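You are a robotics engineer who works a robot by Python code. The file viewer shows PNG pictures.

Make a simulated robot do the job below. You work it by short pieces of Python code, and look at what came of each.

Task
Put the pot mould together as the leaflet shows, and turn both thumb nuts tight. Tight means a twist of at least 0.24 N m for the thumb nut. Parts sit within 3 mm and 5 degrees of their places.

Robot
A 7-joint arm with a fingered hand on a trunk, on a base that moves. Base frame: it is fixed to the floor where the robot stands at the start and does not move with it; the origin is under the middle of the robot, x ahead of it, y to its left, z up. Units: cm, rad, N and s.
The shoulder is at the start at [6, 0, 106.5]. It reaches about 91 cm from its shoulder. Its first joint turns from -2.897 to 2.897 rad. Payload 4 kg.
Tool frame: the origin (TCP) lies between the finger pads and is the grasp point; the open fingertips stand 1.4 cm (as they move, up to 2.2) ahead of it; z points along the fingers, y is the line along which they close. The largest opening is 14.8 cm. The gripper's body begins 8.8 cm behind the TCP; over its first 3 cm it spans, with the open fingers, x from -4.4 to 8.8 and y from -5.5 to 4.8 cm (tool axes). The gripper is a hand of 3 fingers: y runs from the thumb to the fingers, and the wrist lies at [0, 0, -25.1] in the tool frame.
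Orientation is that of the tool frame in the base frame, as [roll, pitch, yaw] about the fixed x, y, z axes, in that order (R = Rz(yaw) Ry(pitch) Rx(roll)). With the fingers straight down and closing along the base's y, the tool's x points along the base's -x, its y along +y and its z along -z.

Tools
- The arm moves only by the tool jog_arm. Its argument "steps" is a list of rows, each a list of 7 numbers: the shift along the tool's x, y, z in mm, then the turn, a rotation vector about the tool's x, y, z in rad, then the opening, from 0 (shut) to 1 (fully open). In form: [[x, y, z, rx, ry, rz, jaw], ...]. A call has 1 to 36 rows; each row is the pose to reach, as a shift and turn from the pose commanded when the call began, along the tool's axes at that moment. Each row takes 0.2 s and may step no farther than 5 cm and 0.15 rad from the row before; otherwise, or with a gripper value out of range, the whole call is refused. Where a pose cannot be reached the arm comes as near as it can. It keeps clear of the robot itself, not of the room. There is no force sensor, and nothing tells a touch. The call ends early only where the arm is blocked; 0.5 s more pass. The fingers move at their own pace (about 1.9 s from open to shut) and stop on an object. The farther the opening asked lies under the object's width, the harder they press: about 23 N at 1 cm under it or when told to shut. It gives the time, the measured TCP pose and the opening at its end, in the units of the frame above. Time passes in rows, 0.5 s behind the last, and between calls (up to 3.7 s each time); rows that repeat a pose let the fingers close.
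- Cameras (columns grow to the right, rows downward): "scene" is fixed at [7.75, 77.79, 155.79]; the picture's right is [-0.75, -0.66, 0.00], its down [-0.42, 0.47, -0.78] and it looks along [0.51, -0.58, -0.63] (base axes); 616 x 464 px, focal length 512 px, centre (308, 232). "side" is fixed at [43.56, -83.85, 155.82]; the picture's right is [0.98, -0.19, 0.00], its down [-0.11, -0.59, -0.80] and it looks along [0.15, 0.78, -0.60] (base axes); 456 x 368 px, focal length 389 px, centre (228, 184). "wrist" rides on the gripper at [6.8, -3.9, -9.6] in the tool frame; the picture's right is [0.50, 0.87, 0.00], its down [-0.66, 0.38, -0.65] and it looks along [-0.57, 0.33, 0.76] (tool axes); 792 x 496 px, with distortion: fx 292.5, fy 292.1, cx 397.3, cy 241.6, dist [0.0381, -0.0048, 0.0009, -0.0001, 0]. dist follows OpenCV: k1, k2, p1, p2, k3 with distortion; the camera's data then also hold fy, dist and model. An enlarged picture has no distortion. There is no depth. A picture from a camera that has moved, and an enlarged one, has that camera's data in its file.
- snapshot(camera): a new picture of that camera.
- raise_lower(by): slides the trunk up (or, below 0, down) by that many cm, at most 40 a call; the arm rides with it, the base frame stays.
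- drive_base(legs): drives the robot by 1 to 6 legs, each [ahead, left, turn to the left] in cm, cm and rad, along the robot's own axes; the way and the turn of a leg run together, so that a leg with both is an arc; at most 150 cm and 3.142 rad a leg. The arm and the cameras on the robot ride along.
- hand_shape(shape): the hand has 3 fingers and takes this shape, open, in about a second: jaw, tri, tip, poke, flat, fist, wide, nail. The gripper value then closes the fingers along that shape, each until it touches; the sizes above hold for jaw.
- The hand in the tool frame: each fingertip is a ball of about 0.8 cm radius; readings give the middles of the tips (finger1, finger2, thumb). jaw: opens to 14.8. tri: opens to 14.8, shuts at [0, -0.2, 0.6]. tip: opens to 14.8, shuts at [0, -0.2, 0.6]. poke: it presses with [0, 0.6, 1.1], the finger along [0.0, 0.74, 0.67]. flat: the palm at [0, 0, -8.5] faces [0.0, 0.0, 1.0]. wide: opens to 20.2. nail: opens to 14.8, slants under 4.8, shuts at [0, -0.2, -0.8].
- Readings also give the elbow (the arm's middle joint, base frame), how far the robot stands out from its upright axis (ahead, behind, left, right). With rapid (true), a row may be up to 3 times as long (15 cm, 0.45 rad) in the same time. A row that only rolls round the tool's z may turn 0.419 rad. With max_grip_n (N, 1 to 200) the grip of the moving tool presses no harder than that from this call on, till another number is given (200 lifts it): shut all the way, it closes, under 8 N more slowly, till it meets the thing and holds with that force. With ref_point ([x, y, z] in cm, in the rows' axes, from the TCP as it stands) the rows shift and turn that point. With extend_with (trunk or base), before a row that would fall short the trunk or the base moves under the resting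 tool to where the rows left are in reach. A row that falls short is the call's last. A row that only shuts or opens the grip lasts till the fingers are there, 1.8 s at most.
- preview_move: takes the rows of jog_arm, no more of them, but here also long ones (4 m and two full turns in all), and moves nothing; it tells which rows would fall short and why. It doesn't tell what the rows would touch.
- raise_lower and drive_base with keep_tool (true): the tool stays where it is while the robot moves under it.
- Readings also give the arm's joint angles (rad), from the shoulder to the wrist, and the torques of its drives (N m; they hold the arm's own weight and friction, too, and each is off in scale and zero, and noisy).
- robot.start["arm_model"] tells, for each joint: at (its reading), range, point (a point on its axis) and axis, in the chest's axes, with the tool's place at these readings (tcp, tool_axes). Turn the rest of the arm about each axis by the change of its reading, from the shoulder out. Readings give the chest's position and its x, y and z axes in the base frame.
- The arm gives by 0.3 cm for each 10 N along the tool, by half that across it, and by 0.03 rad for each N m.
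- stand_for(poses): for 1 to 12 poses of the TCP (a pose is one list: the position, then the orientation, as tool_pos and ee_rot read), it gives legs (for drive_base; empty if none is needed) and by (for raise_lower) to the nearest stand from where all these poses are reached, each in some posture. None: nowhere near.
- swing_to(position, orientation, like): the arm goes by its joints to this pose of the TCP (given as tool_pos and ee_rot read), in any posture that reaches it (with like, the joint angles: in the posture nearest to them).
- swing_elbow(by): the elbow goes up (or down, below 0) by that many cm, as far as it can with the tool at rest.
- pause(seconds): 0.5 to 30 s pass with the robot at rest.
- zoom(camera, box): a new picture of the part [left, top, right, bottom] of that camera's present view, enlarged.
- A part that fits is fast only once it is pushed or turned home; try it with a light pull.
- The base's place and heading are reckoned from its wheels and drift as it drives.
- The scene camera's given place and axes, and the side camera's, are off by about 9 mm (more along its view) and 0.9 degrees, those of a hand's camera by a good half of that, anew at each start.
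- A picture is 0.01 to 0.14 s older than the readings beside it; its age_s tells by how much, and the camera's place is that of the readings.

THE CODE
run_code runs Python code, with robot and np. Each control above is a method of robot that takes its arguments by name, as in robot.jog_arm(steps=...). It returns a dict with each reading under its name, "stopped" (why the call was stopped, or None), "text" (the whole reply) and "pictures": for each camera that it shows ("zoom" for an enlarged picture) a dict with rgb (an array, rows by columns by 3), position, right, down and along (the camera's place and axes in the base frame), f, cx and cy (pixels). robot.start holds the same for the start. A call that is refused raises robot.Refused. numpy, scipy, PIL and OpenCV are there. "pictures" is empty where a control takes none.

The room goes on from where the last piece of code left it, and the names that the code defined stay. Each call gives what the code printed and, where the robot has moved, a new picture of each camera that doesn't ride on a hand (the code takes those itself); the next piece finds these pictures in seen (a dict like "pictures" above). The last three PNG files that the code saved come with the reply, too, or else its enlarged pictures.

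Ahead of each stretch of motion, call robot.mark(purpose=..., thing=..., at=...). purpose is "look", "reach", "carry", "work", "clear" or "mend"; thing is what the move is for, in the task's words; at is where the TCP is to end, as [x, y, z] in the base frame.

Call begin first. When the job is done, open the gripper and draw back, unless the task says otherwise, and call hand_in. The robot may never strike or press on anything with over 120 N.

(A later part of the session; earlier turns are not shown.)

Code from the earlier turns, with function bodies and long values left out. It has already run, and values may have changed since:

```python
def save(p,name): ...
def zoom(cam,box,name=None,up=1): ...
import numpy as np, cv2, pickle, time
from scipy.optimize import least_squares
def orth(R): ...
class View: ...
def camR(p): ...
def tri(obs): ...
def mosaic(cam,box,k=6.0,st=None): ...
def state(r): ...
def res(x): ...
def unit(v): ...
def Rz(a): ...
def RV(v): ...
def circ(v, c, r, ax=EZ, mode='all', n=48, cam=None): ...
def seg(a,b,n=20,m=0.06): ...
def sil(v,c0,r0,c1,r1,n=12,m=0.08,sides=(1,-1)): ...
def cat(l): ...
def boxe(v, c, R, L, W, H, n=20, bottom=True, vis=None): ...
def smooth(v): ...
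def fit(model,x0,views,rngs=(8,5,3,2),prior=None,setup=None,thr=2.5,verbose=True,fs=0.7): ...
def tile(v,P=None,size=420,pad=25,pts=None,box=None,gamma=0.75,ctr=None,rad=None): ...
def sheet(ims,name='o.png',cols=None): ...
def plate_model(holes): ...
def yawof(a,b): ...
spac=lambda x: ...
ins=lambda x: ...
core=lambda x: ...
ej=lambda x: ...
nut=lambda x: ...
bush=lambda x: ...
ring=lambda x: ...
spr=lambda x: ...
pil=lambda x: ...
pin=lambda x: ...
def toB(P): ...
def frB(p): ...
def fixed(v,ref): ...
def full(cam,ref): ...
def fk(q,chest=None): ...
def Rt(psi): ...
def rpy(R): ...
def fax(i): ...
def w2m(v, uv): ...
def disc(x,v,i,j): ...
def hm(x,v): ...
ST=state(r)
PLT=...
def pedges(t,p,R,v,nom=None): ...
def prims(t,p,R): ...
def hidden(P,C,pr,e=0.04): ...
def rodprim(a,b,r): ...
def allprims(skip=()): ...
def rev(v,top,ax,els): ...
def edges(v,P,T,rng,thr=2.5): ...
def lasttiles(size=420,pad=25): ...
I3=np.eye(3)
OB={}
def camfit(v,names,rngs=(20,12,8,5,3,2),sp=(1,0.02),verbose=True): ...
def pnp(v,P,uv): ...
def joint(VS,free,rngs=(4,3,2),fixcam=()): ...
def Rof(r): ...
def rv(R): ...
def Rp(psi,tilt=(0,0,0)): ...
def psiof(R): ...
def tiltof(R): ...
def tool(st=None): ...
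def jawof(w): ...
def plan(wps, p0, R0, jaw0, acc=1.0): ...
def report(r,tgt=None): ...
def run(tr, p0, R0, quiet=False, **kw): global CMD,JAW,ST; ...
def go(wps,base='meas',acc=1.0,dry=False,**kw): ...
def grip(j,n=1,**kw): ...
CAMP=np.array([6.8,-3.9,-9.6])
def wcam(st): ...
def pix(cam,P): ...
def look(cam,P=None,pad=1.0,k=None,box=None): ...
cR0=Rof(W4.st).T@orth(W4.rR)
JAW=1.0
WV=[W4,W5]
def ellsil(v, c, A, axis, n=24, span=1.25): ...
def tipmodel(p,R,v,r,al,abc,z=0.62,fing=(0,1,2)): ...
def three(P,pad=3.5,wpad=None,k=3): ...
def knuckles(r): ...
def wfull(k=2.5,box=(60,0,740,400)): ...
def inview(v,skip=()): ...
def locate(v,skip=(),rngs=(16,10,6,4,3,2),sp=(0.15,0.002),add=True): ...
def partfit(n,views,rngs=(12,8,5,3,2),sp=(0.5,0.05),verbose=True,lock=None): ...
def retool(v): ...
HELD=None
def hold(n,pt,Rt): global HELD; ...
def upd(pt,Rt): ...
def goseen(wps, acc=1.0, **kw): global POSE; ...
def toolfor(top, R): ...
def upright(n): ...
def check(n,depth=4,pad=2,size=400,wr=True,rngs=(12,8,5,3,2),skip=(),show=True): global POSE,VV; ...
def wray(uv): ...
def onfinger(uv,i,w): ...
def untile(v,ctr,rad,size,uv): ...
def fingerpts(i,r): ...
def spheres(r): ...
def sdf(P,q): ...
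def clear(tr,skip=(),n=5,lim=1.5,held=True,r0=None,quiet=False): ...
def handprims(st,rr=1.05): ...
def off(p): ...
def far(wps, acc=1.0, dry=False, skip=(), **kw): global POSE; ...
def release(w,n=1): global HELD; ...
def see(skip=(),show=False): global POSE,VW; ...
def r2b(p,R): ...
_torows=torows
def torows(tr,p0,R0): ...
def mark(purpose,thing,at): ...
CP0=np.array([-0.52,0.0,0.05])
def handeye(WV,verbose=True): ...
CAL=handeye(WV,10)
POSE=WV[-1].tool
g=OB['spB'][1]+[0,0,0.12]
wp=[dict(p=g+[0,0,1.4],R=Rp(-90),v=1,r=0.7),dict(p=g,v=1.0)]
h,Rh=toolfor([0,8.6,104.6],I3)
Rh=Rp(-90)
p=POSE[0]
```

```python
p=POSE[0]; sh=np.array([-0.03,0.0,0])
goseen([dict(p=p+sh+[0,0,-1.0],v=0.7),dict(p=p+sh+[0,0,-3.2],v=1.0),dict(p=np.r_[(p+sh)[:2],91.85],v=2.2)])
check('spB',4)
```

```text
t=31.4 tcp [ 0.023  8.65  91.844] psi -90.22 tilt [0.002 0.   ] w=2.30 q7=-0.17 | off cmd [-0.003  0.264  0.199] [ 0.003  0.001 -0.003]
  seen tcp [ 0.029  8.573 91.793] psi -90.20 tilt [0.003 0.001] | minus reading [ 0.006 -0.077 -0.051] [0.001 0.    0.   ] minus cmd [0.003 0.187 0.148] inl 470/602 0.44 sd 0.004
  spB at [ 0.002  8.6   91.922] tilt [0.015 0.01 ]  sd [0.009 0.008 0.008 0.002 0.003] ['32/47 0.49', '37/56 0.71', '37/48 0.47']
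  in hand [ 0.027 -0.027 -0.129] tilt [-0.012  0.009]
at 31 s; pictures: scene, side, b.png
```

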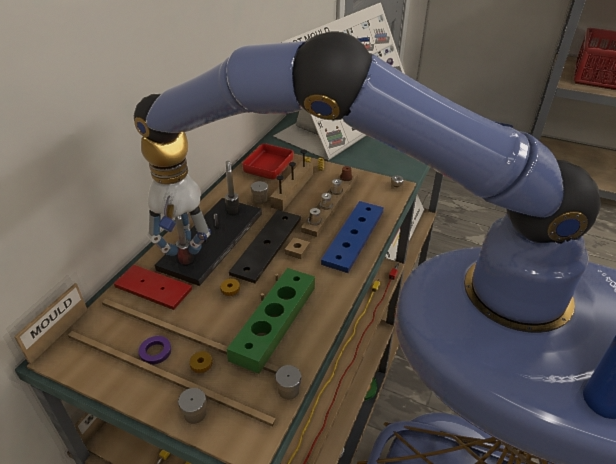

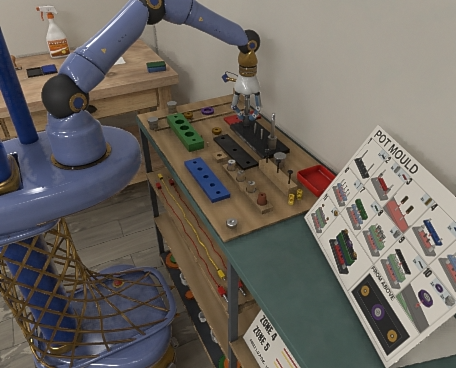

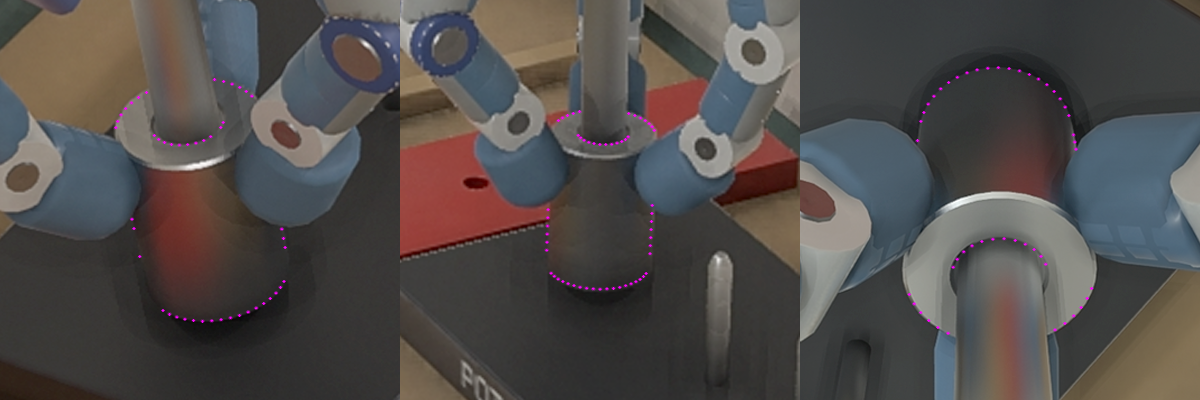

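```python
mark('clear','spacer',POSE[0]+[0,0,10.5])
release(3.9)
OB['spB'][1]=np.array([0,8.6,91.52]); OB['spB'][2]=I3.copy()
rr=5.15; wred=2*(rr-0.8)
Rd=Rp(-0.3,(0.06,0,0))
tipt=np.array([0,-(rr+0.03),0.62])   # thumb ball in the tool
cont=np.array([2.435,13.3,86.91+0.8])-Rd@tipt
print(cont)
mark('reach','red plate',cont)
p=POSE[0]
far([dict(p=[p[0],p[1],103.6],r=2.0),dict(p=[cont[0],cont[1]-1,103],r=3.5,R=Rp(-55),jaw=jawof(wred)),dict(p=cont+[0,0,9],r=3,R=Rd),dict(p=cont+[0,0,1.2])])
see(show=True)
P=[np.array([2.4,13.3,87.5])]
s=look('scene',P,pad=7); d=look('side',P,pad=7)
sheet([tile(v,ctr=np.array([2.4,16,88]),rad=8,size=500) for v in(s,d)],'b.png')
```

```text
t=32.5 tcp [ 0.23   8.602 91.894] psi -90.22 tilt [0.004 0.   ] w=3.89 q7=-0.17 | off cmd [0.204 0.217 0.249] [ 0.005  0.001 -0.003]
   tips [[2.38, 1.45, 0.63], [-2.39, 1.25, 0.6], [0.03, -2.68, 0.6]]
[ 2.462 18.433 88.639]
  clear (24 rows): ['spB 0.56 f2.0@0', 'PL 1.04 palm@0', 'base 1.06 f2.0@23', 'red 1.24 f2.0@23']
t=37.8 tcp [ 2.41  18.425 89.627] psi -0.37 tilt [ 0.057 -0.   ] w=8.62 q7=-1.45 | off cmd [-0.04   0.181 -0.022] [-0.001  0.    -0.001]
  seen tcp [ 2.324 18.434 89.65 ] psi -0.40 tilt [ 0.056 -0.002] | minus reading [-0.086  0.009  0.023] [-0.002 -0.002 -0.001] minus cmd [-0.125  0.19   0.001] inl 209/236 0.26 sd 0.009
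at 38 s; pictures: scene, side, a.png, b.png
```

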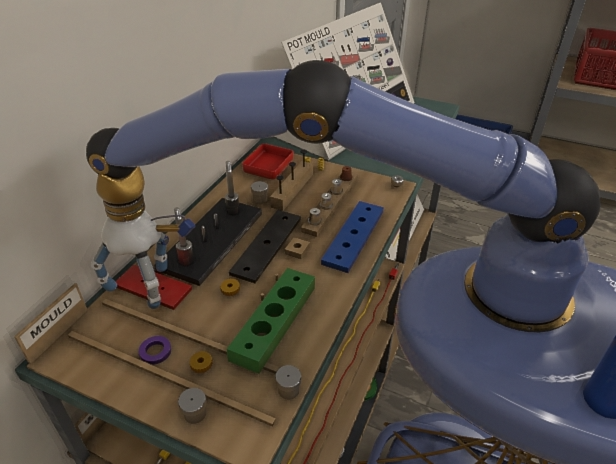

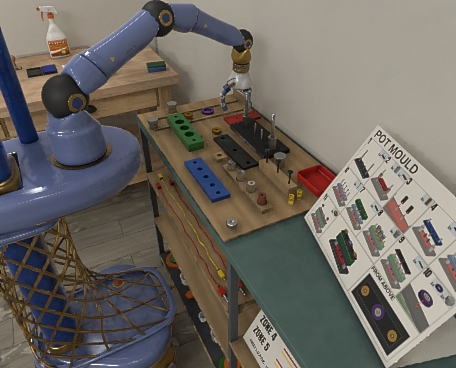

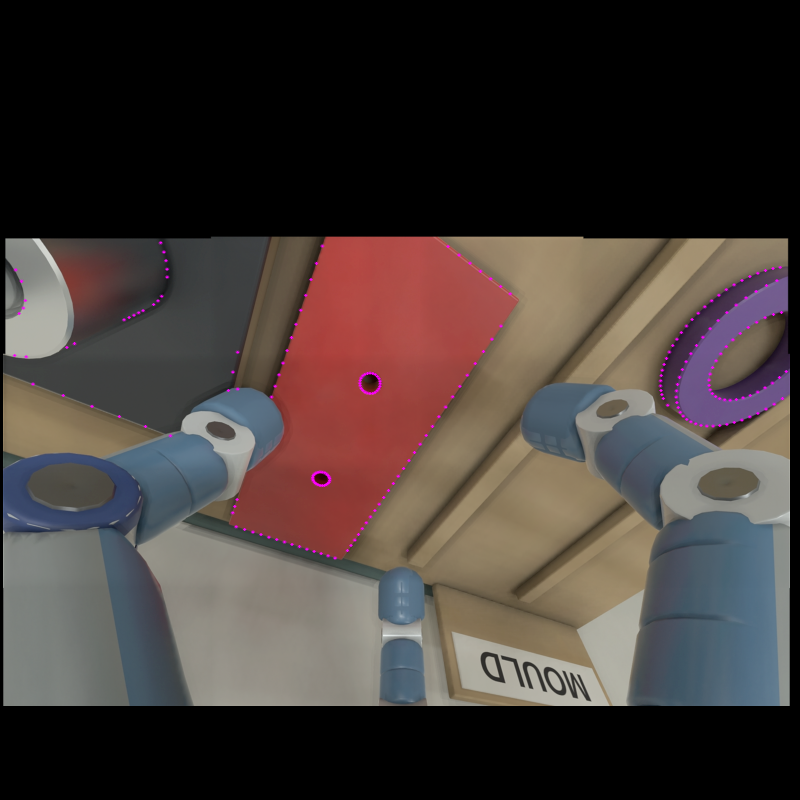

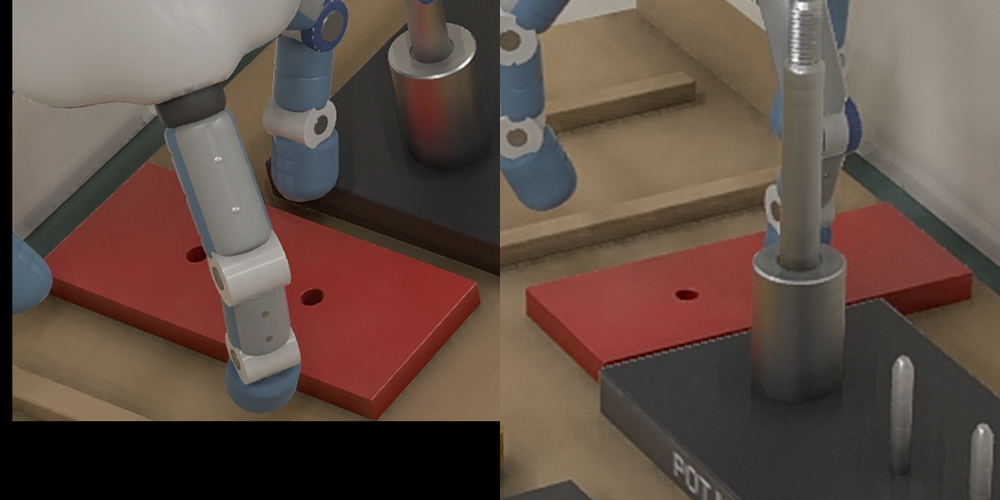

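```python
mark('work','red plate',cont+[0,1.25,-0.35])
goseen([dict(p=cont+[0,0.05,-0.35],R=Rd,v=0.6,r=0.15),dict(p=cont+[0,1.3,-0.35],v=0.4)])
print(ST['fingertips'],ST['joint torques'])
tg=POSE[0].copy()
OB['red'][1]=OB['red'][1]+[0,1.0,0]
see(skip=['red']); print('miss',POSE[0]-tg)
P=[OB['red'][1]+[k*6.6,0,0] for k in(-1,1)]
VV=[look('scene',P,pad=4),look('side',P,pad=4),VW]
partfit('red',VV,rngs=(30,20,12,8,5,3,2),sp=(1,0.1)); sheet(lasttiles(450,50),'b.png')
```

```text
t=39.7 tcp [ 2.597 19.588 88.233] psi -0.43 tilt [0.063 0.004] w=8.71 q7=-1.43 | off cmd [ 0.013  0.041 -0.058] [-0.     0.002 -0.004]
[[4.42, 2.53, 0.61], [-4.51, 2.54, 0.64], [-0.06, -5.23, 0.64]] [-0.88, -14.92, -1.52, -5.01, 0.62, -0.02, -0.06]
  seen tcp [ 2.596 19.583 88.486] psi -0.42 tilt [0.059 0.007] | minus reading [-0.001 -0.006  0.252] [-0.004  0.004  0.   ] minus cmd [0.012 0.036 0.194] inl 100/111 0.23 sd 0.016
miss [ 0.134 -0.151  0.196]
  red at [ 2.442 16.868 86.892] tilt [-0.004 -0.002] yaw -0.0056 sd [0.003 0.002 0.003 0.002 0.001] ['129/132 0.46', '121/123 0.32', '74/99 0.44']
at 40 s; pictures: scene, side, b.png
```

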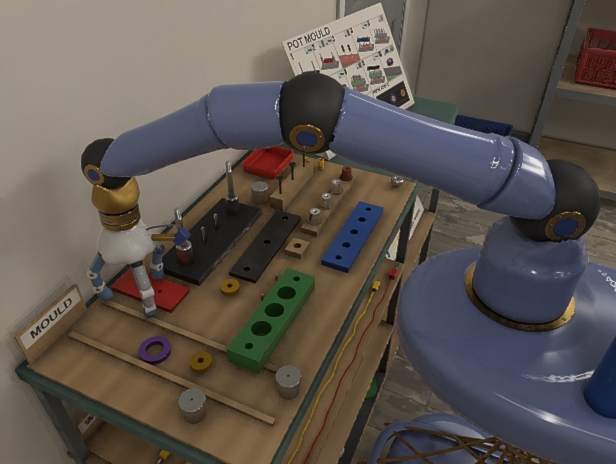

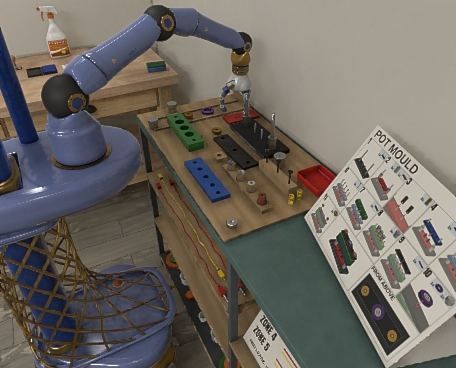

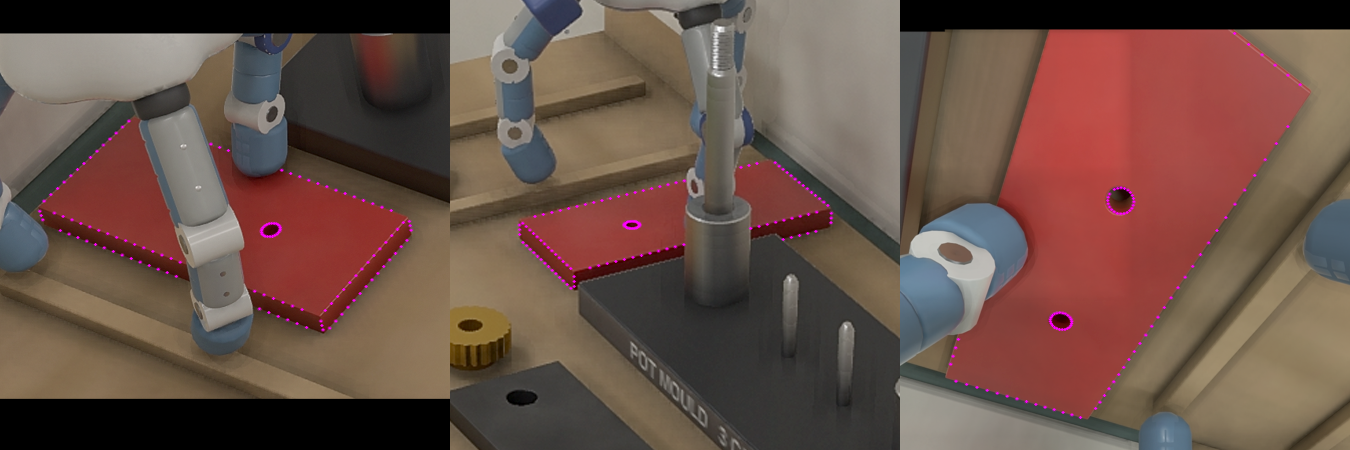

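```python
p=POSE[0].copy()
POSE=(p-[0,0,0.2],POSE[1])   # the arm gives 2 mm while it presses
p=POSE[0]
hov=np.array([2.44,17.27+1.3,88.95])
goseen([dict(p=p+[0,0.42,0],v=0.35,r=0.05),dict(p=p+[0,0.42,0.75],v=0.7,r=0.3),dict(p=hov,R=Rp(-0.3),v=0.8)])
OB['red'][1]=OB['red'][1]+[0,0.4,0]
see(skip=['red']); print('miss',POSE[0]-hov)
P=[OB['red'][1]+[k*6.6,0,0] for k in(-1,1)]
VV=[look('scene',P,pad=4),look('side',P,pad=4),VW]
partfit('red',VV,rngs=(20,12,8,5,3,2),sp=(1,0.1)); sheet(lasttiles(450,50),'b.png')
```

```text
t=41.3 tcp [ 2.569 18.548 89.031] psi -0.14 tilt [ 0.005 -0.007] w=8.70 q7=-1.41 | off cmd [0.142 0.016 0.08 ] [ 0.001 -0.001 -0.001]
  seen tcp [ 2.488 18.561 89.171] psi -0.00 tilt [ 0.001 -0.007] | minus reading [-0.081  0.013  0.14 ] [-0.004  0.     0.002] minus cmd [0.061 0.029 0.22 ] inl 93/97 0.24 sd 0.02
miss [ 0.048 -0.009  0.221]
  red at [ 2.425 17.35  86.913] tilt [-0.    -0.004] yaw -0.0045 sd [0.002 0.002 0.003 0.002 0.001] ['124/145 0.35', '121/137 0.36', '63/99 0.73']
at 41 s; pictures: scene, side, b.png
```

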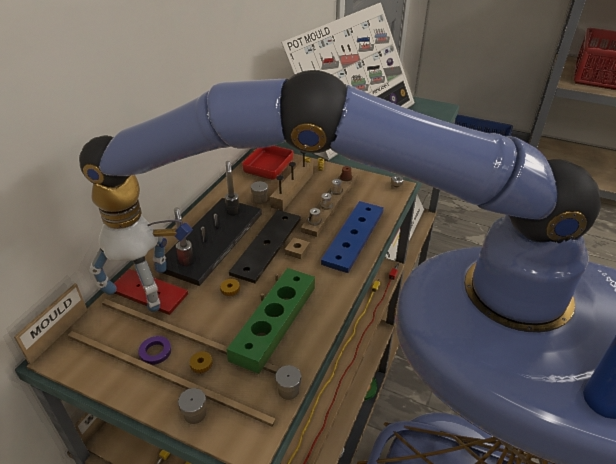

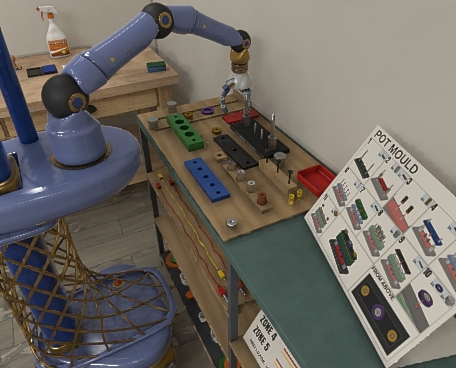

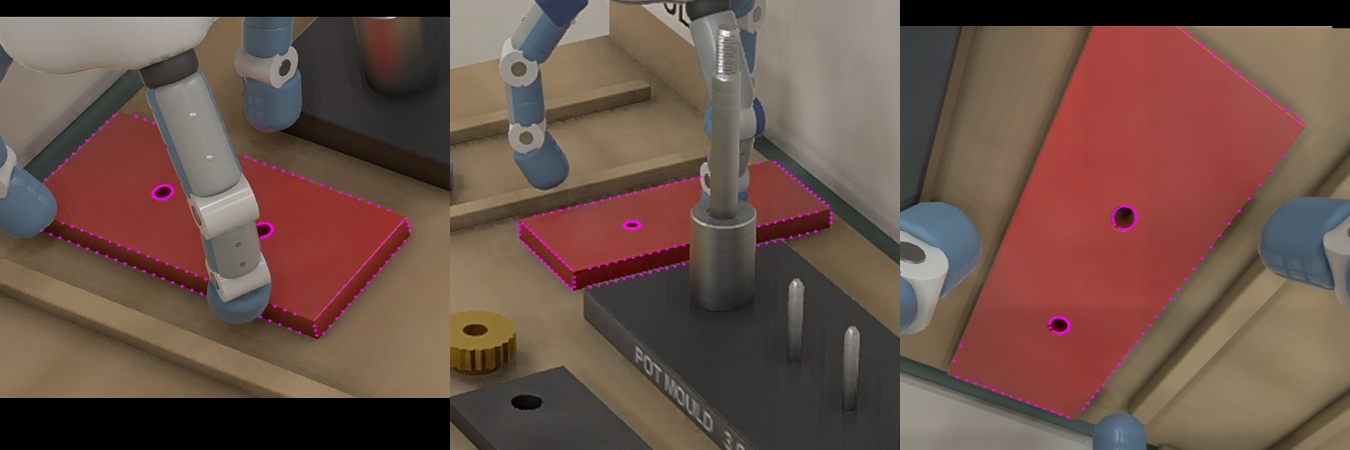

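```python
partfit('red',VV[:2],rngs=(3,2)); OB['red'][1][2]=86.91; OB['red'][2]=Rz(np.arctan2(OB['red'][2][1,0],OB['red'][2][0,0]))
WV.pop(); POSE=locate(VW,rngs=(6,4,3,2))
g=OB['red'][1]+[0,1.22,0]; g[2]=87.38
wp=[dict(p=g+[0,0,1.0],R=Rp(-0.26),v=0.6,r=0.4),dict(p=g,v=0.5)]
clear(plan(wp,*POSE,JAW))
mark('reach','red plate',g)
goseen(wp)
see(); print('miss',POSE[0]-g,ST['fingertips'])
p=POSE[0]
s=look('scene',[p],pad=7); d=look('side',[p],pad=7)
sheet([tile(v,ctr=p,rad=7,size=500) for v in(s,d,VW)],'b.png')
```

```text
red at [ 2.391 17.367 86.93 ] tilt [ 0.003 -0.003] yaw -0.0040 sd [0.005 0.004 0.005 0.002 0.001] ['140/147 0.24', '123/139 0.26']
  seen tcp [ 2.446 18.635 89.076] psi -0.17 tilt [ 0.001 -0.009] | minus reading [-0.123  0.087  0.045] [-0.003 -0.002 -0.   ] minus cmd [0.019 0.103 0.125] inl 199/224 0.36 sd 0.009
  clear (5 rows): ['red 0.03 f1.0@4', 'board 0.08 f0.0@4', 'rail1 0.15 f0.0@4', 'base 0.24 f2.0@4']
t=42.6 tcp [ 2.493 18.4   87.345] psi -0.14 tilt [-0.002  0.002] w=8.70 q7=-1.41 | off cmd [ 0.126 -0.087  0.09 ] [-0.004 -0.001  0.001]
  seen tcp [ 2.286 18.593 87.444] psi -0.17 tilt [-0.005  0.001] | minus reading [-0.207  0.192  0.099] [-0.003 -0.001 -0.   ] minus cmd [-0.081  0.105  0.188] inl 165/191 0.34 sd 0.008
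miss [-0.105  0.006  0.064] [[4.42, 2.53, 0.61], [-4.51, 2.54, 0.64], [-0.06, -5.23, 0.64]]
at 43 s; pictures: scene, side, b.png
```

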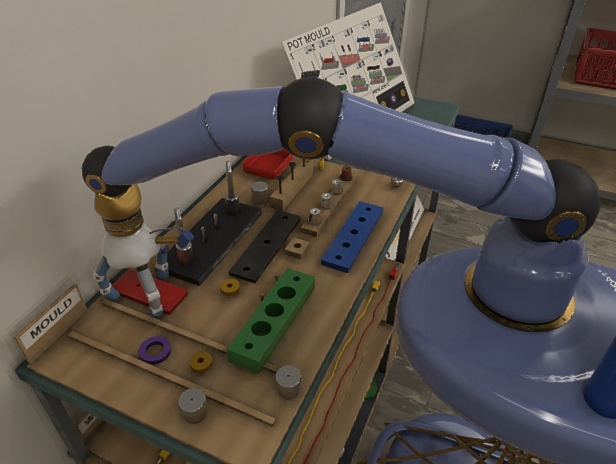

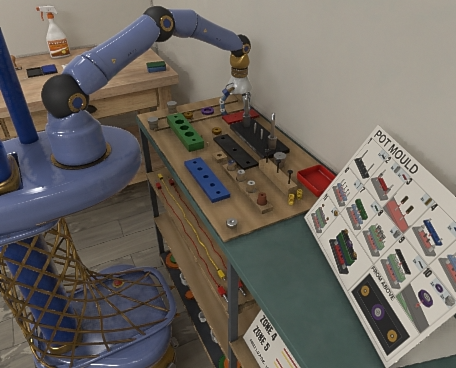

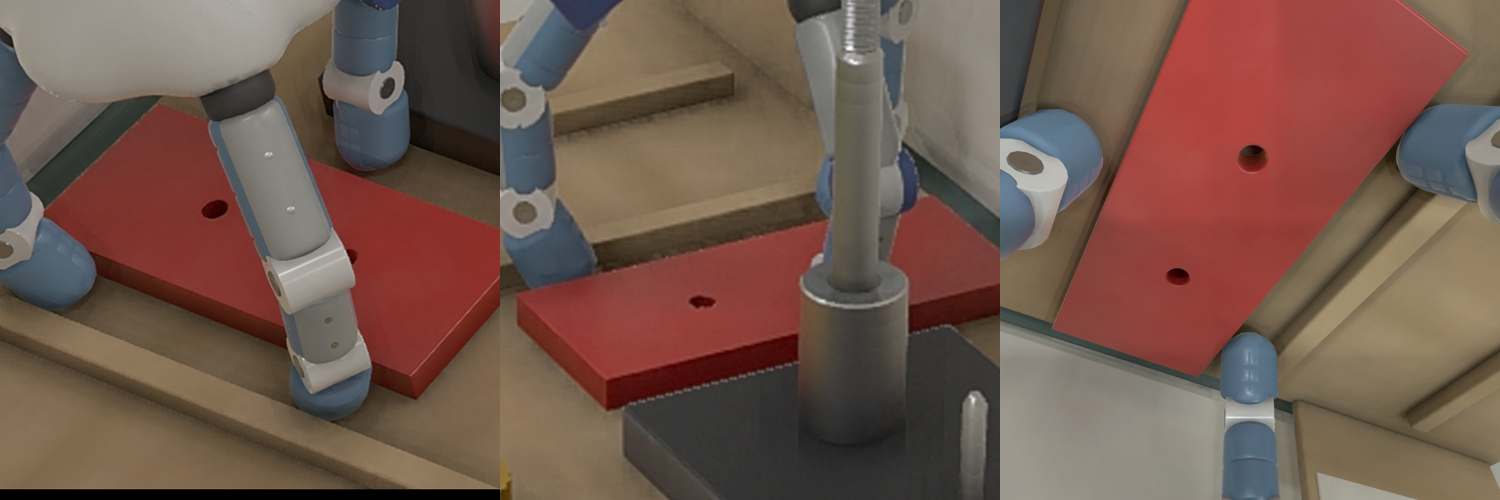

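```python
p,R=POSE
run([(p-[0,0,0.13],R,JAW),(p-[0,0,0.13],R,0.0)],p,R,max_grip_n=16); POSE=(p-[0,0,0.13],R)
grip(0.0)
see(skip=['red'])
P=[OB['red'][1]+[k*6.6,0,0] for k in(-1,1)]
VV=[look('scene',P,pad=4),look('side',P,pad=4),VW]
partfit('red',VV,rngs=(20,12,8,5,3,2),sp=(1,0.1)); sheet(lasttiles(450,50),'b.png'); hold('red',*POSE)
```

```text
t=43.9 tcp [ 2.339 18.527 87.224] psi -0.14 tilt [0.001 0.004] w=7.78 q7=-1.41 | off cmd [-0.027  0.039  0.099] [-0.002  0.001  0.001]
t=44.6 tcp [ 2.352 18.534 87.143] psi -0.14 tilt [-0.002  0.002] w=6.62 q7=-1.41 | off cmd [-0.015  0.046  0.018] [-0.004 -0.001  0.001]
   tips [[2.43, 2.08, 0.37], [-2.58, 2.15, 0.42], [0.05, -4.63, 0.58]]
  seen tcp [ 2.315 18.465 87.324] psi -0.20 tilt [-0.002  0.005] | minus reading [-0.037 -0.07   0.181] [ 0.     0.003 -0.001] minus cmd [-0.052 -0.023  0.199] inl 77/81 0.16 sd 0.015
  red at [ 2.469 17.212 86.887] tilt [-0.003 -0.003] yaw -0.0008 sd [0.002 0.003 0.003 0.002 0.001] ['119/121 0.49', '105/116 0.43', '73/101 0.38']
  in hand [-0.161 -1.252  0.438] tilt [0.008 0.001]
at 45 s; pictures: scene, side, b.png
```

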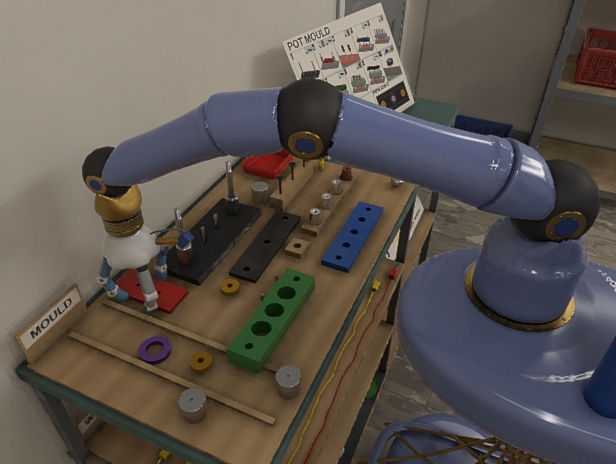

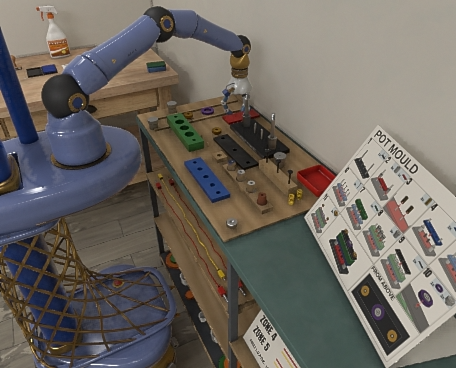

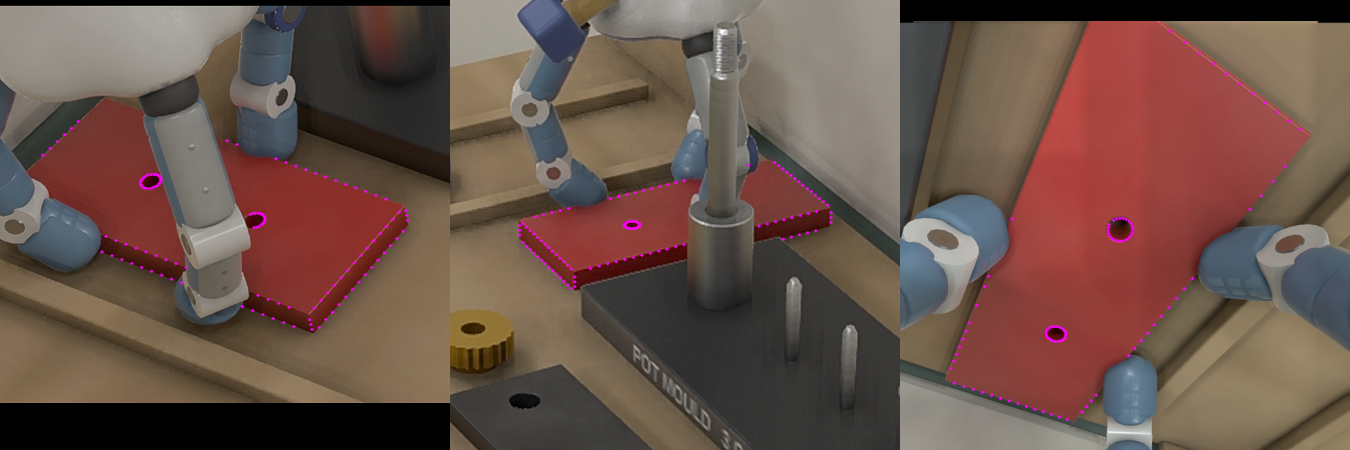

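```python
mark('carry','red plate',[1.3,0,88.95])
p,R=POSE
goseen([dict(p=p+[0,0,1.5],v=0.5)]); print(ST['fingertips'])
def checkp(n,pad=2.5,size=450,rngs=(20,12,8,5,3,2),sp=(1,0.1),depth=1.0,skip=()):
    global VV
    see(skip=[n]+list(skip)); t,p,R=OB[n]
    P=[p+R[:,0]*k*PLT[t][0]/2+R[:,1]*m*2.8-[0,0,z] for k in(-1,1) for m in(-1,1) for z in(0,depth)]
    VV=[look('scene',P,pad=pad),look('side',P,pad=pad),VW]
    partfit(n,VV,rngs=rngs,sp=sp); sheet(lasttiles(size,50),'b.png')
    if HELD: hold(n,*POSE)
checkp('red')
```

```text
t=45.8 tcp [ 2.298 18.519 88.678] psi -0.14 tilt [0.001 0.002] w=6.07 q7=-1.41 | off cmd [-0.067  0.036  0.053] [-0.002 -0.001  0.001]
[[1.88, 2.02, 0.28], [-1.97, 1.99, 0.26], [0.03, -4.44, 0.56]]
  seen tcp [ 2.253 18.57  88.774] psi -0.23 tilt [-0.002  0.005] | minus reading [-0.045  0.051  0.096] [-0.003  0.003 -0.001] minus cmd [-0.111  0.087  0.149] inl 100/108 0.17 sd 0.015
  red at [ 2.436 17.411 88.094] tilt [-0.086  0.023] yaw -0.0121 sd [0.002 0.003 0.003 0.002 0.001] ['93/125 0.52', '128/132 0.46', '74/108 0.48']
  in hand [-0.191 -1.157  0.681] tilt [-0.018  0.084]
at 46 s; pictures: scene, side, b.png
```

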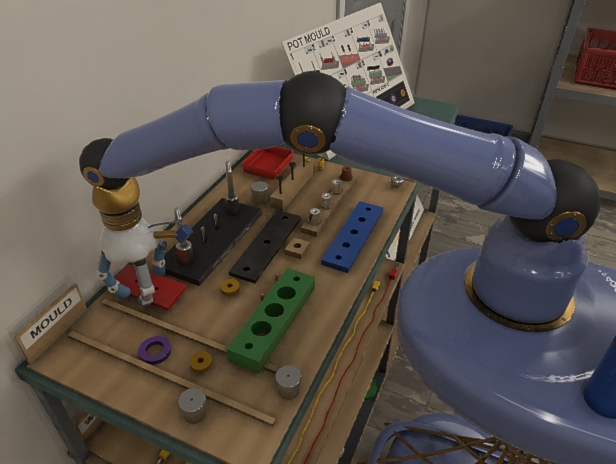

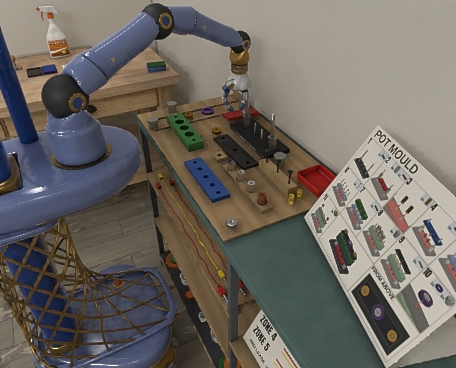

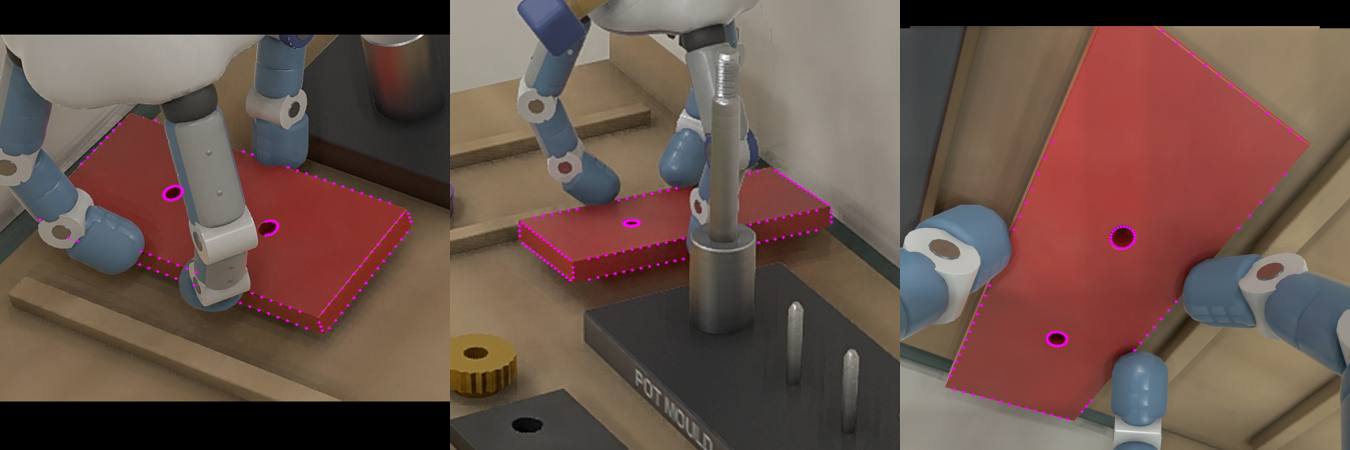

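```python
mark('mend','red plate',POSE[0]-[0,0,1.3])
p,R=POSE
run([(p-[0,0,0.6],R,0.0),(p-[0,0,1.05],R,0.0),(p-[0,0,1.2],R,0.0),(p-[0,0,1.2],R,jawof(8.7))],p,R); POSE=(p-[0,0,1.2],R)
print(ST['fingertips'])
HELD=None; OB['red'][1][2]=86.91; OB['red'][2]=Rz(-0.01)
checkp('red')
```

```text
t=48.0 tcp [ 2.466 18.492 87.446] psi -0.14 tilt [-0.002  0.002] w=8.96 q7=-1.41 | off cmd [0.1   0.004 0.021] [-0.004 -0.001  0.001]
[[4.4, 2.46, 0.59], [-4.53, 2.59, 0.62], [-0.03, -5.55, 0.58]]
  seen tcp [ 2.365 18.502 87.597] psi -0.18 tilt [-0.002  0.005] | minus reading [-0.102  0.01   0.151] [-0.     0.003 -0.001] minus cmd [-0.002  0.014  0.172] inl 69/72 0.19 sd 0.018
  red at [ 2.54  17.245 86.881] tilt [-0.005 -0.002] yaw -0.0023 sd [0.002 0.002 0.003 0.002 0.001] ['127/132 0.43', '97/122 0.42', '82/105 0.36']
at 48 s; pictures: scene, side, b.png
```

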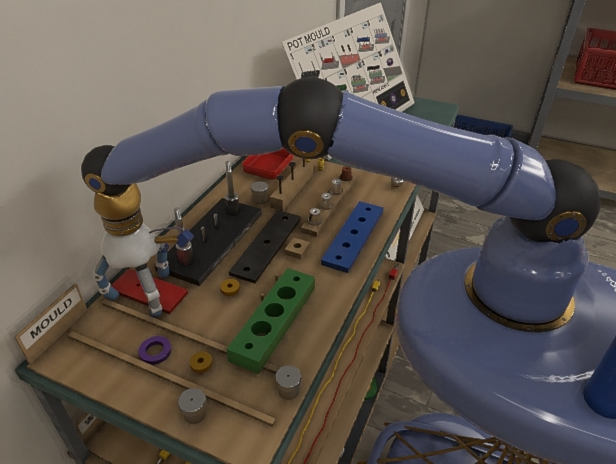

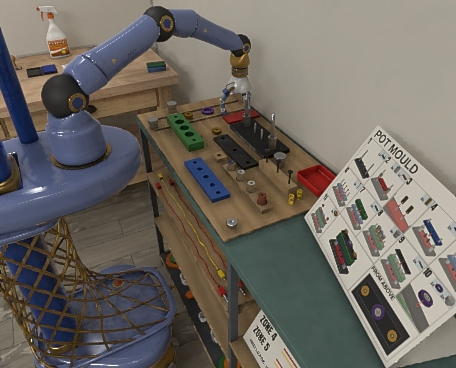

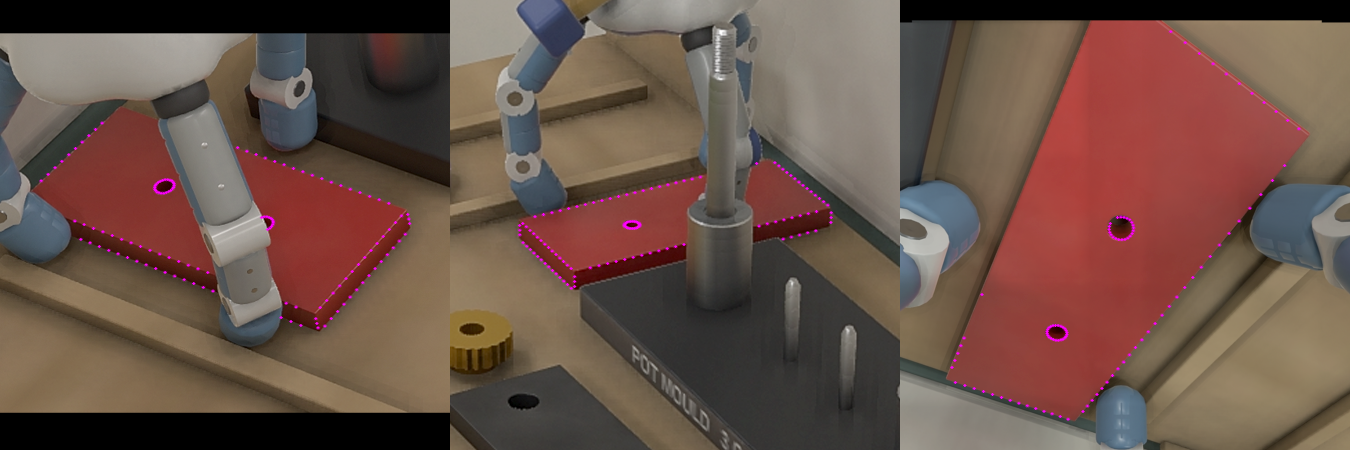

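```python
WV.pop(); WV.pop(); WV.pop()
p,R=POSE; q=p+[0.15,0.0,-0.28]
mark('reach','red plate',q)
run([(q,R,JAW),(q,R,JAW),(q,R,jawof(7.0))],p,R,max_grip_n=200); POSE=(q,R)
print(ST['fingertips'])
checkp('red'); hold('red',*POSE); WV.pop()
```

```text
t=49.8 tcp [ 2.585 18.616 87.405] psi -0.20 tilt [ 0.004 -0.   ] w=6.50 q7=-1.41 | off cmd [0.068 0.127 0.26 ] [ 0.001 -0.003  0.   ]
[[2.46, 1.95, 0.42], [-2.41, 2.03, 0.28], [0.02, -4.5, 0.55]]
  seen tcp [ 2.479 18.579 87.574] psi -0.14 tilt [0.003 0.003] | minus reading [-0.106 -0.036  0.169] [-0.001  0.003  0.001] minus cmd [-0.038  0.091  0.429] inl 75/83 0.23 sd 0.017
  red at [ 2.547 17.371 86.97 ] tilt [-0.033 -0.003] yaw -0.0025 sd [0.002 0.003 0.003 0.002 0.001] ['112/121 0.43', '110/130 0.47', '69/106 0.44']
  in hand [-0.073 -1.21   0.601] tilt [0.006 0.036]
at 50 s; pictures: scene, side, b.png
```

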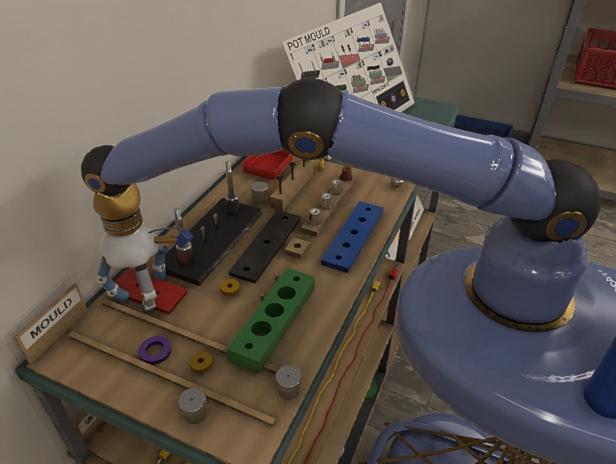

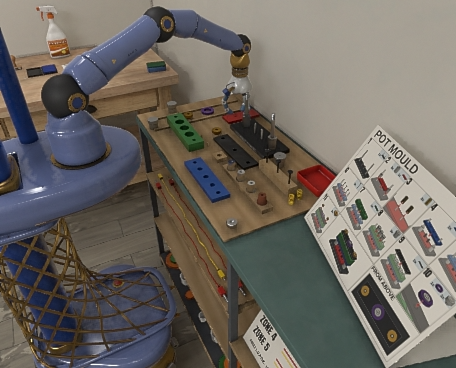

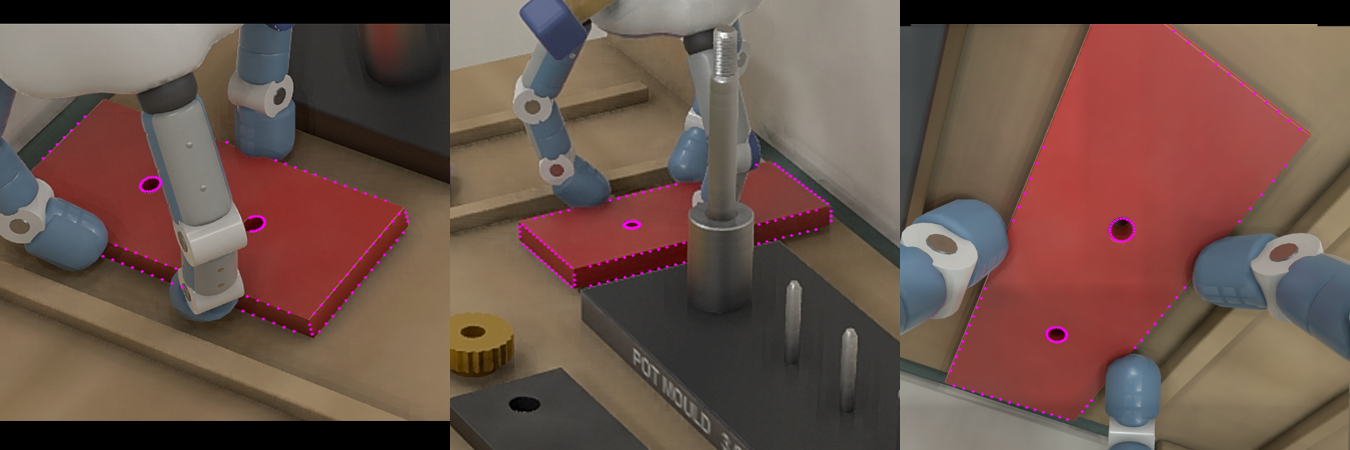

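```python
mark('mend','red plate',POSE[0]-[0,0,0.35])
HELD=None
p,R=POSE; Rn=RV([-0.02,0,0])@R; q=p+[0,-0.08,-0.17]
run([(p,R,jawof(8.7))],p,R); 
run([(q,Rn,JAW),(q,Rn,JAW)],p,R); POSE=(q,Rn)
print(ST['fingertips'],ST['joint torques'])
OB['red'][1][2]=86.91; OB['red'][2]=Rz(-0.003)
checkp('red'); WV.pop()
partfit('red',VV[:2],rngs=(3,2)); OB['red'][1][2]=86.91; OB['red'][2]=Rz(np.arctan2(OB['red'][2][1,0],OB['red'][2][0,0]))
POSE=locate(VW,rngs=(6,4,3,2),add=False)
print([POSE[0]+POSE[1]@t for t in np.array(ST['fingertips'])])
sheet([tile(v,ctr=POSE[0]+POSE[1]@np.array(ST['fingertips'][i]),rad=2.5,size=400) for v,i in((VV[0],1),(VV[0],2),(VV[1],0),(VW,0))],'a.png')
```

```text
t=51.1 tcp [ 2.532 18.578 87.304] psi -0.20 tilt [0.003 0.002] w=8.76 q7=-1.41 | off cmd [0.015 0.09  0.159] [ 0.    -0.001  0.   ]
t=52.0 tcp [ 2.669 18.467 87.243] psi -0.14 tilt [-0.015  0.002] w=8.77 q7=-1.40 | off cmd [0.152 0.058 0.268] [ 0.003 -0.001  0.001]
[[4.46, 2.68, 0.55], [-4.48, 2.59, 0.57], [-0.03, -5.16, 0.64]] [-0.34, -13.1, -2.85, -3.77, -0.23, 0.04, -0.09]
  seen tcp [ 2.557 18.457 87.358] psi -0.11 tilt [-0.014  0.006] | minus reading [-0.112 -0.009  0.114] [0.    0.004 0.   ] minus cmd [0.04  0.049 0.382] inl 56/63 0.23 sd 0.02
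  red at [ 2.55  17.346 86.874] tilt [-0.005 -0.003] yaw -0.0029 sd [0.002 0.002 0.003 0.002 0.001] ['123/132 0.41', '94/121 0.51', '81/103 0.40']
  red at [ 2.509 17.386 86.919] tilt [ 0.002 -0.002] yaw 0.0004 sd [0.005 0.004 0.005 0.002 0.001] ['131/133 0.24', '121/136 0.20']
  seen tcp [ 2.562 18.568 87.302] psi -0.01 tilt [-0.016  0.003] | minus reading [-0.107  0.102  0.058] [-0.001  0.001  0.002] minus cmd [0.045 0.16  0.326] inl 150/165 0.24 sd 0.008
[array([-1.9  , 21.24 , 86.723]), array([ 7.04 , 21.148, 86.677]), array([ 2.589, 13.399, 86.742])]
at 52 s; pictures: scene, side, b.png, a.png
```

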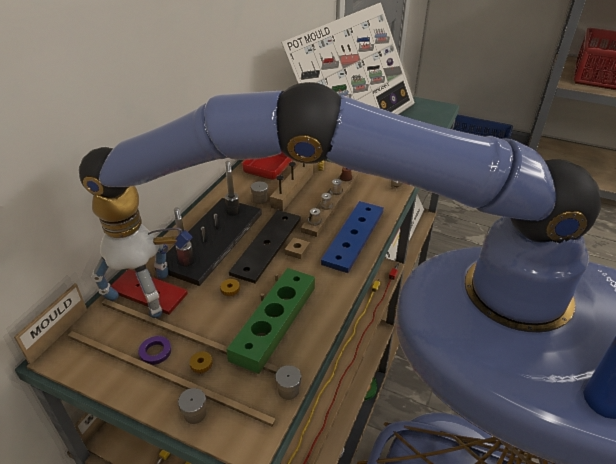

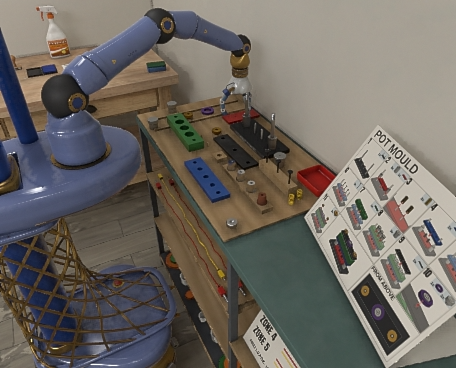

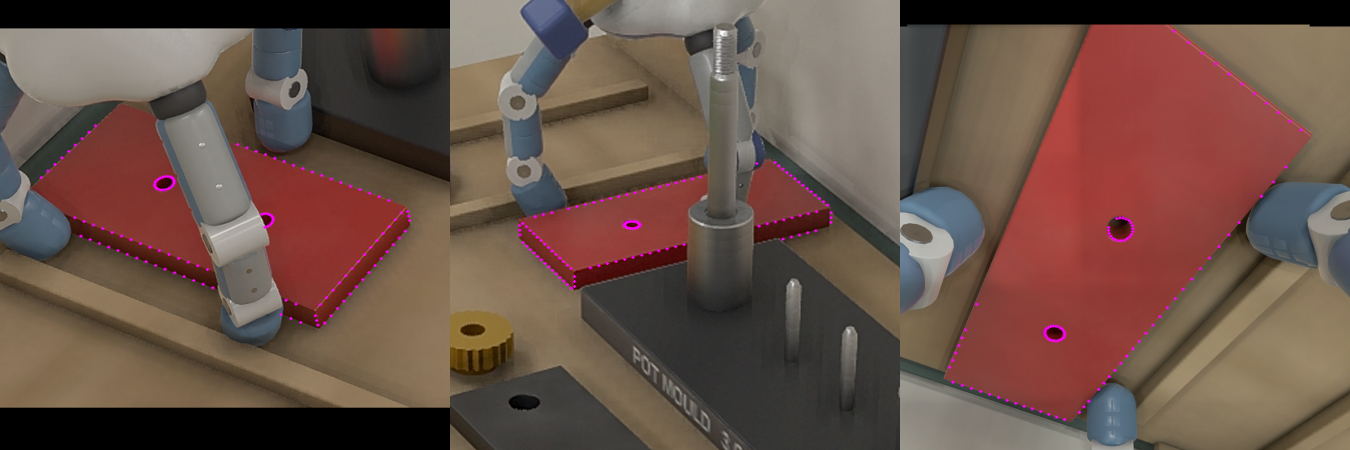

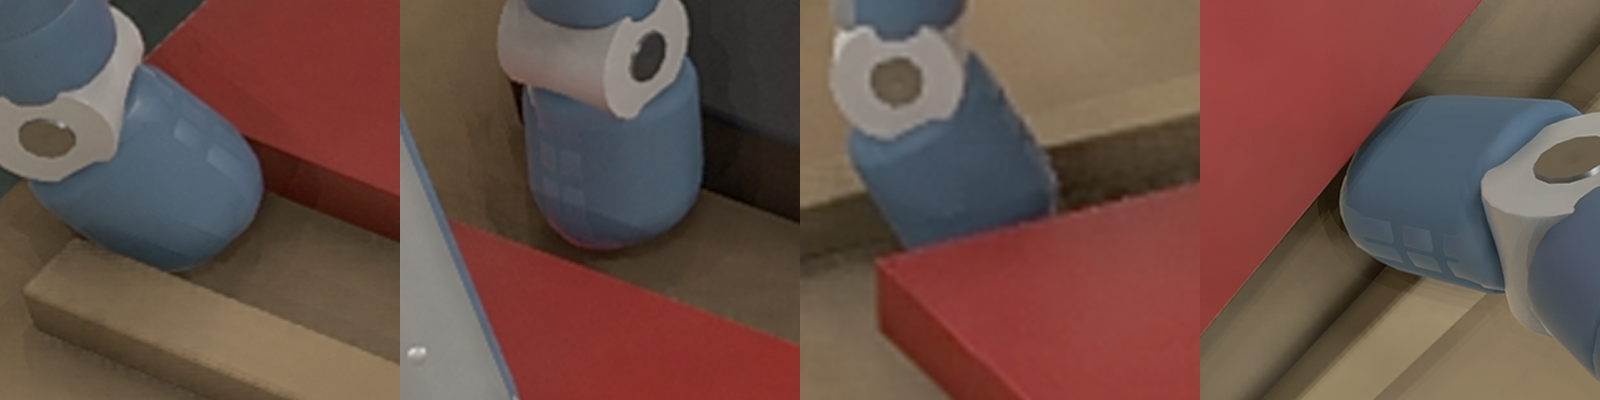

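```python
grip(jawof(7.0),max_grip_n=7)
checkp('red'); hold('red',*POSE); WV.pop()
print([POSE[0]+POSE[1]@t for t in np.array(ST['fingertips'])])
```

```text
t=53.3 tcp [ 2.684 18.483 87.253] psi -0.03 tilt [-0.015  0.002] w=7.82 q7=-1.40 | off cmd [0.167 0.075 0.278] [ 0.003 -0.001  0.003]
   tips [[4.17, 2.41, 0.62], [-4.11, 2.43, 0.66], [0.02, -4.6, 0.63]]
  seen tcp [ 2.581 18.477 87.378] psi -0.07 tilt [-0.014  0.005] | minus reading [-0.102 -0.006  0.124] [ 0.     0.003 -0.001] minus cmd [0.064 0.068 0.402] inl 57/66 0.20 sd 0.019
  red at [ 2.526 17.377 86.889] tilt [-0.008 -0.003] yaw -0.0076 sd [0.002 0.002 0.003 0.002 0.001] ['126/128 0.60', '99/135 0.44', '79/104 0.47']
  in hand [ 0.051 -1.093  0.504] tilt [ 0.008 -0.007]
[array([-1.589, 20.882, 86.745]), array([ 6.69 , 20.892, 86.661]), array([ 2.553, 13.868, 86.814])]
at 53 s; pictures: scene, side, b.png
```

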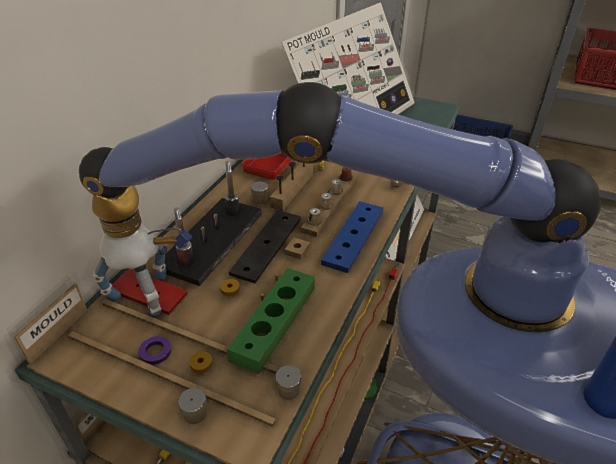

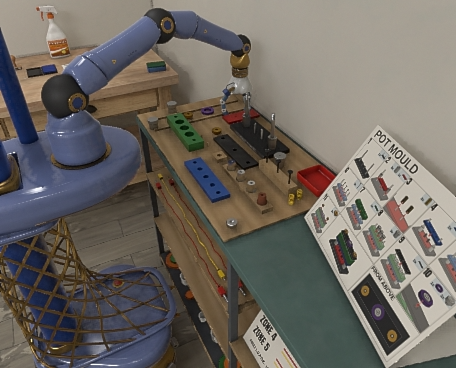

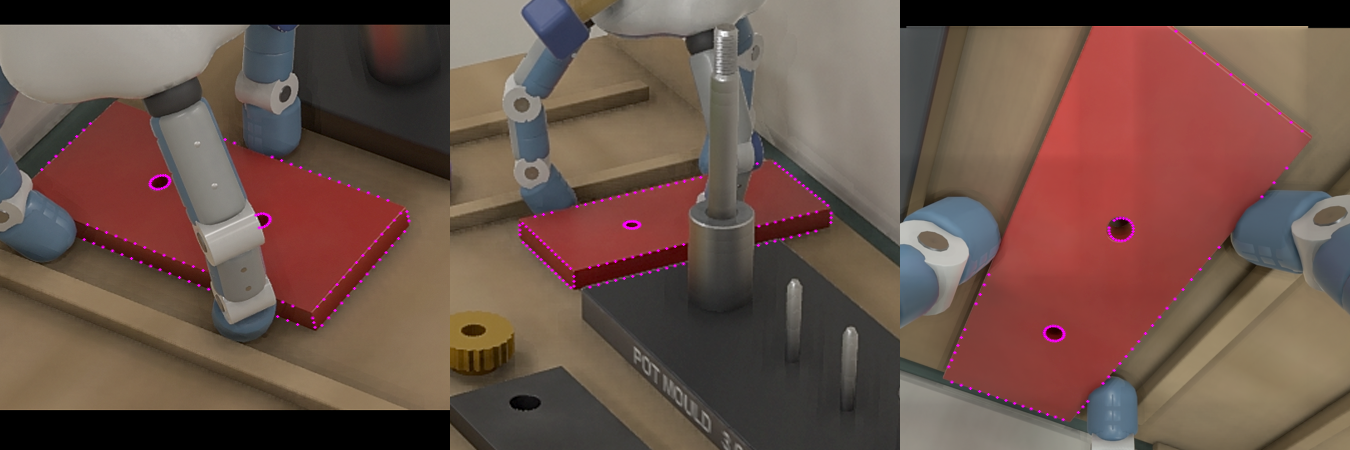

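```python
mark('carry','red plate',[1.3,0,88.95])
POSE=(POSE[0]-[0,0,0.25],POSE[1]); p,R=POSE
goseen([dict(p=p+[0,0,0.4],v=0.25,r=0),dict(p=p+[0,0,1.5],v=0.5)]); print(ST['fingertips'])
checkp('red'); WV.pop()
```

```text
t=54.8 tcp [ 2.668 18.383 88.354] psi -0.08 tilt [-0.019  0.003] w=6.97 q7=-1.39 | off cmd [ 0.155 -0.03  -0.121] [-0.001 -0.     0.002]
[[3.79, 2.15, 0.49], [-3.68, 2.14, 0.6], [0.02, -4.31, 0.59]]
  seen tcp [ 2.593 18.406 88.6  ] psi -0.15 tilt [-0.02   0.006] | minus reading [-0.075  0.023  0.246] [-0.002  0.003 -0.001] minus cmd [ 0.079 -0.007  0.125] inl 90/95 0.17 sd 0.017
  red at [ 2.647 17.054 87.804] tilt [-0.025  0.008] yaw -0.0348 sd [0.003 0.003 0.005 0.003 0.001] ['30/37 0.33', '33/63 0.91', '45/50 0.21']
  in hand [-0.062 -1.336  0.822] tilt [-0.002  0.005]
at 55 s; pictures: scene, side, b.png
```

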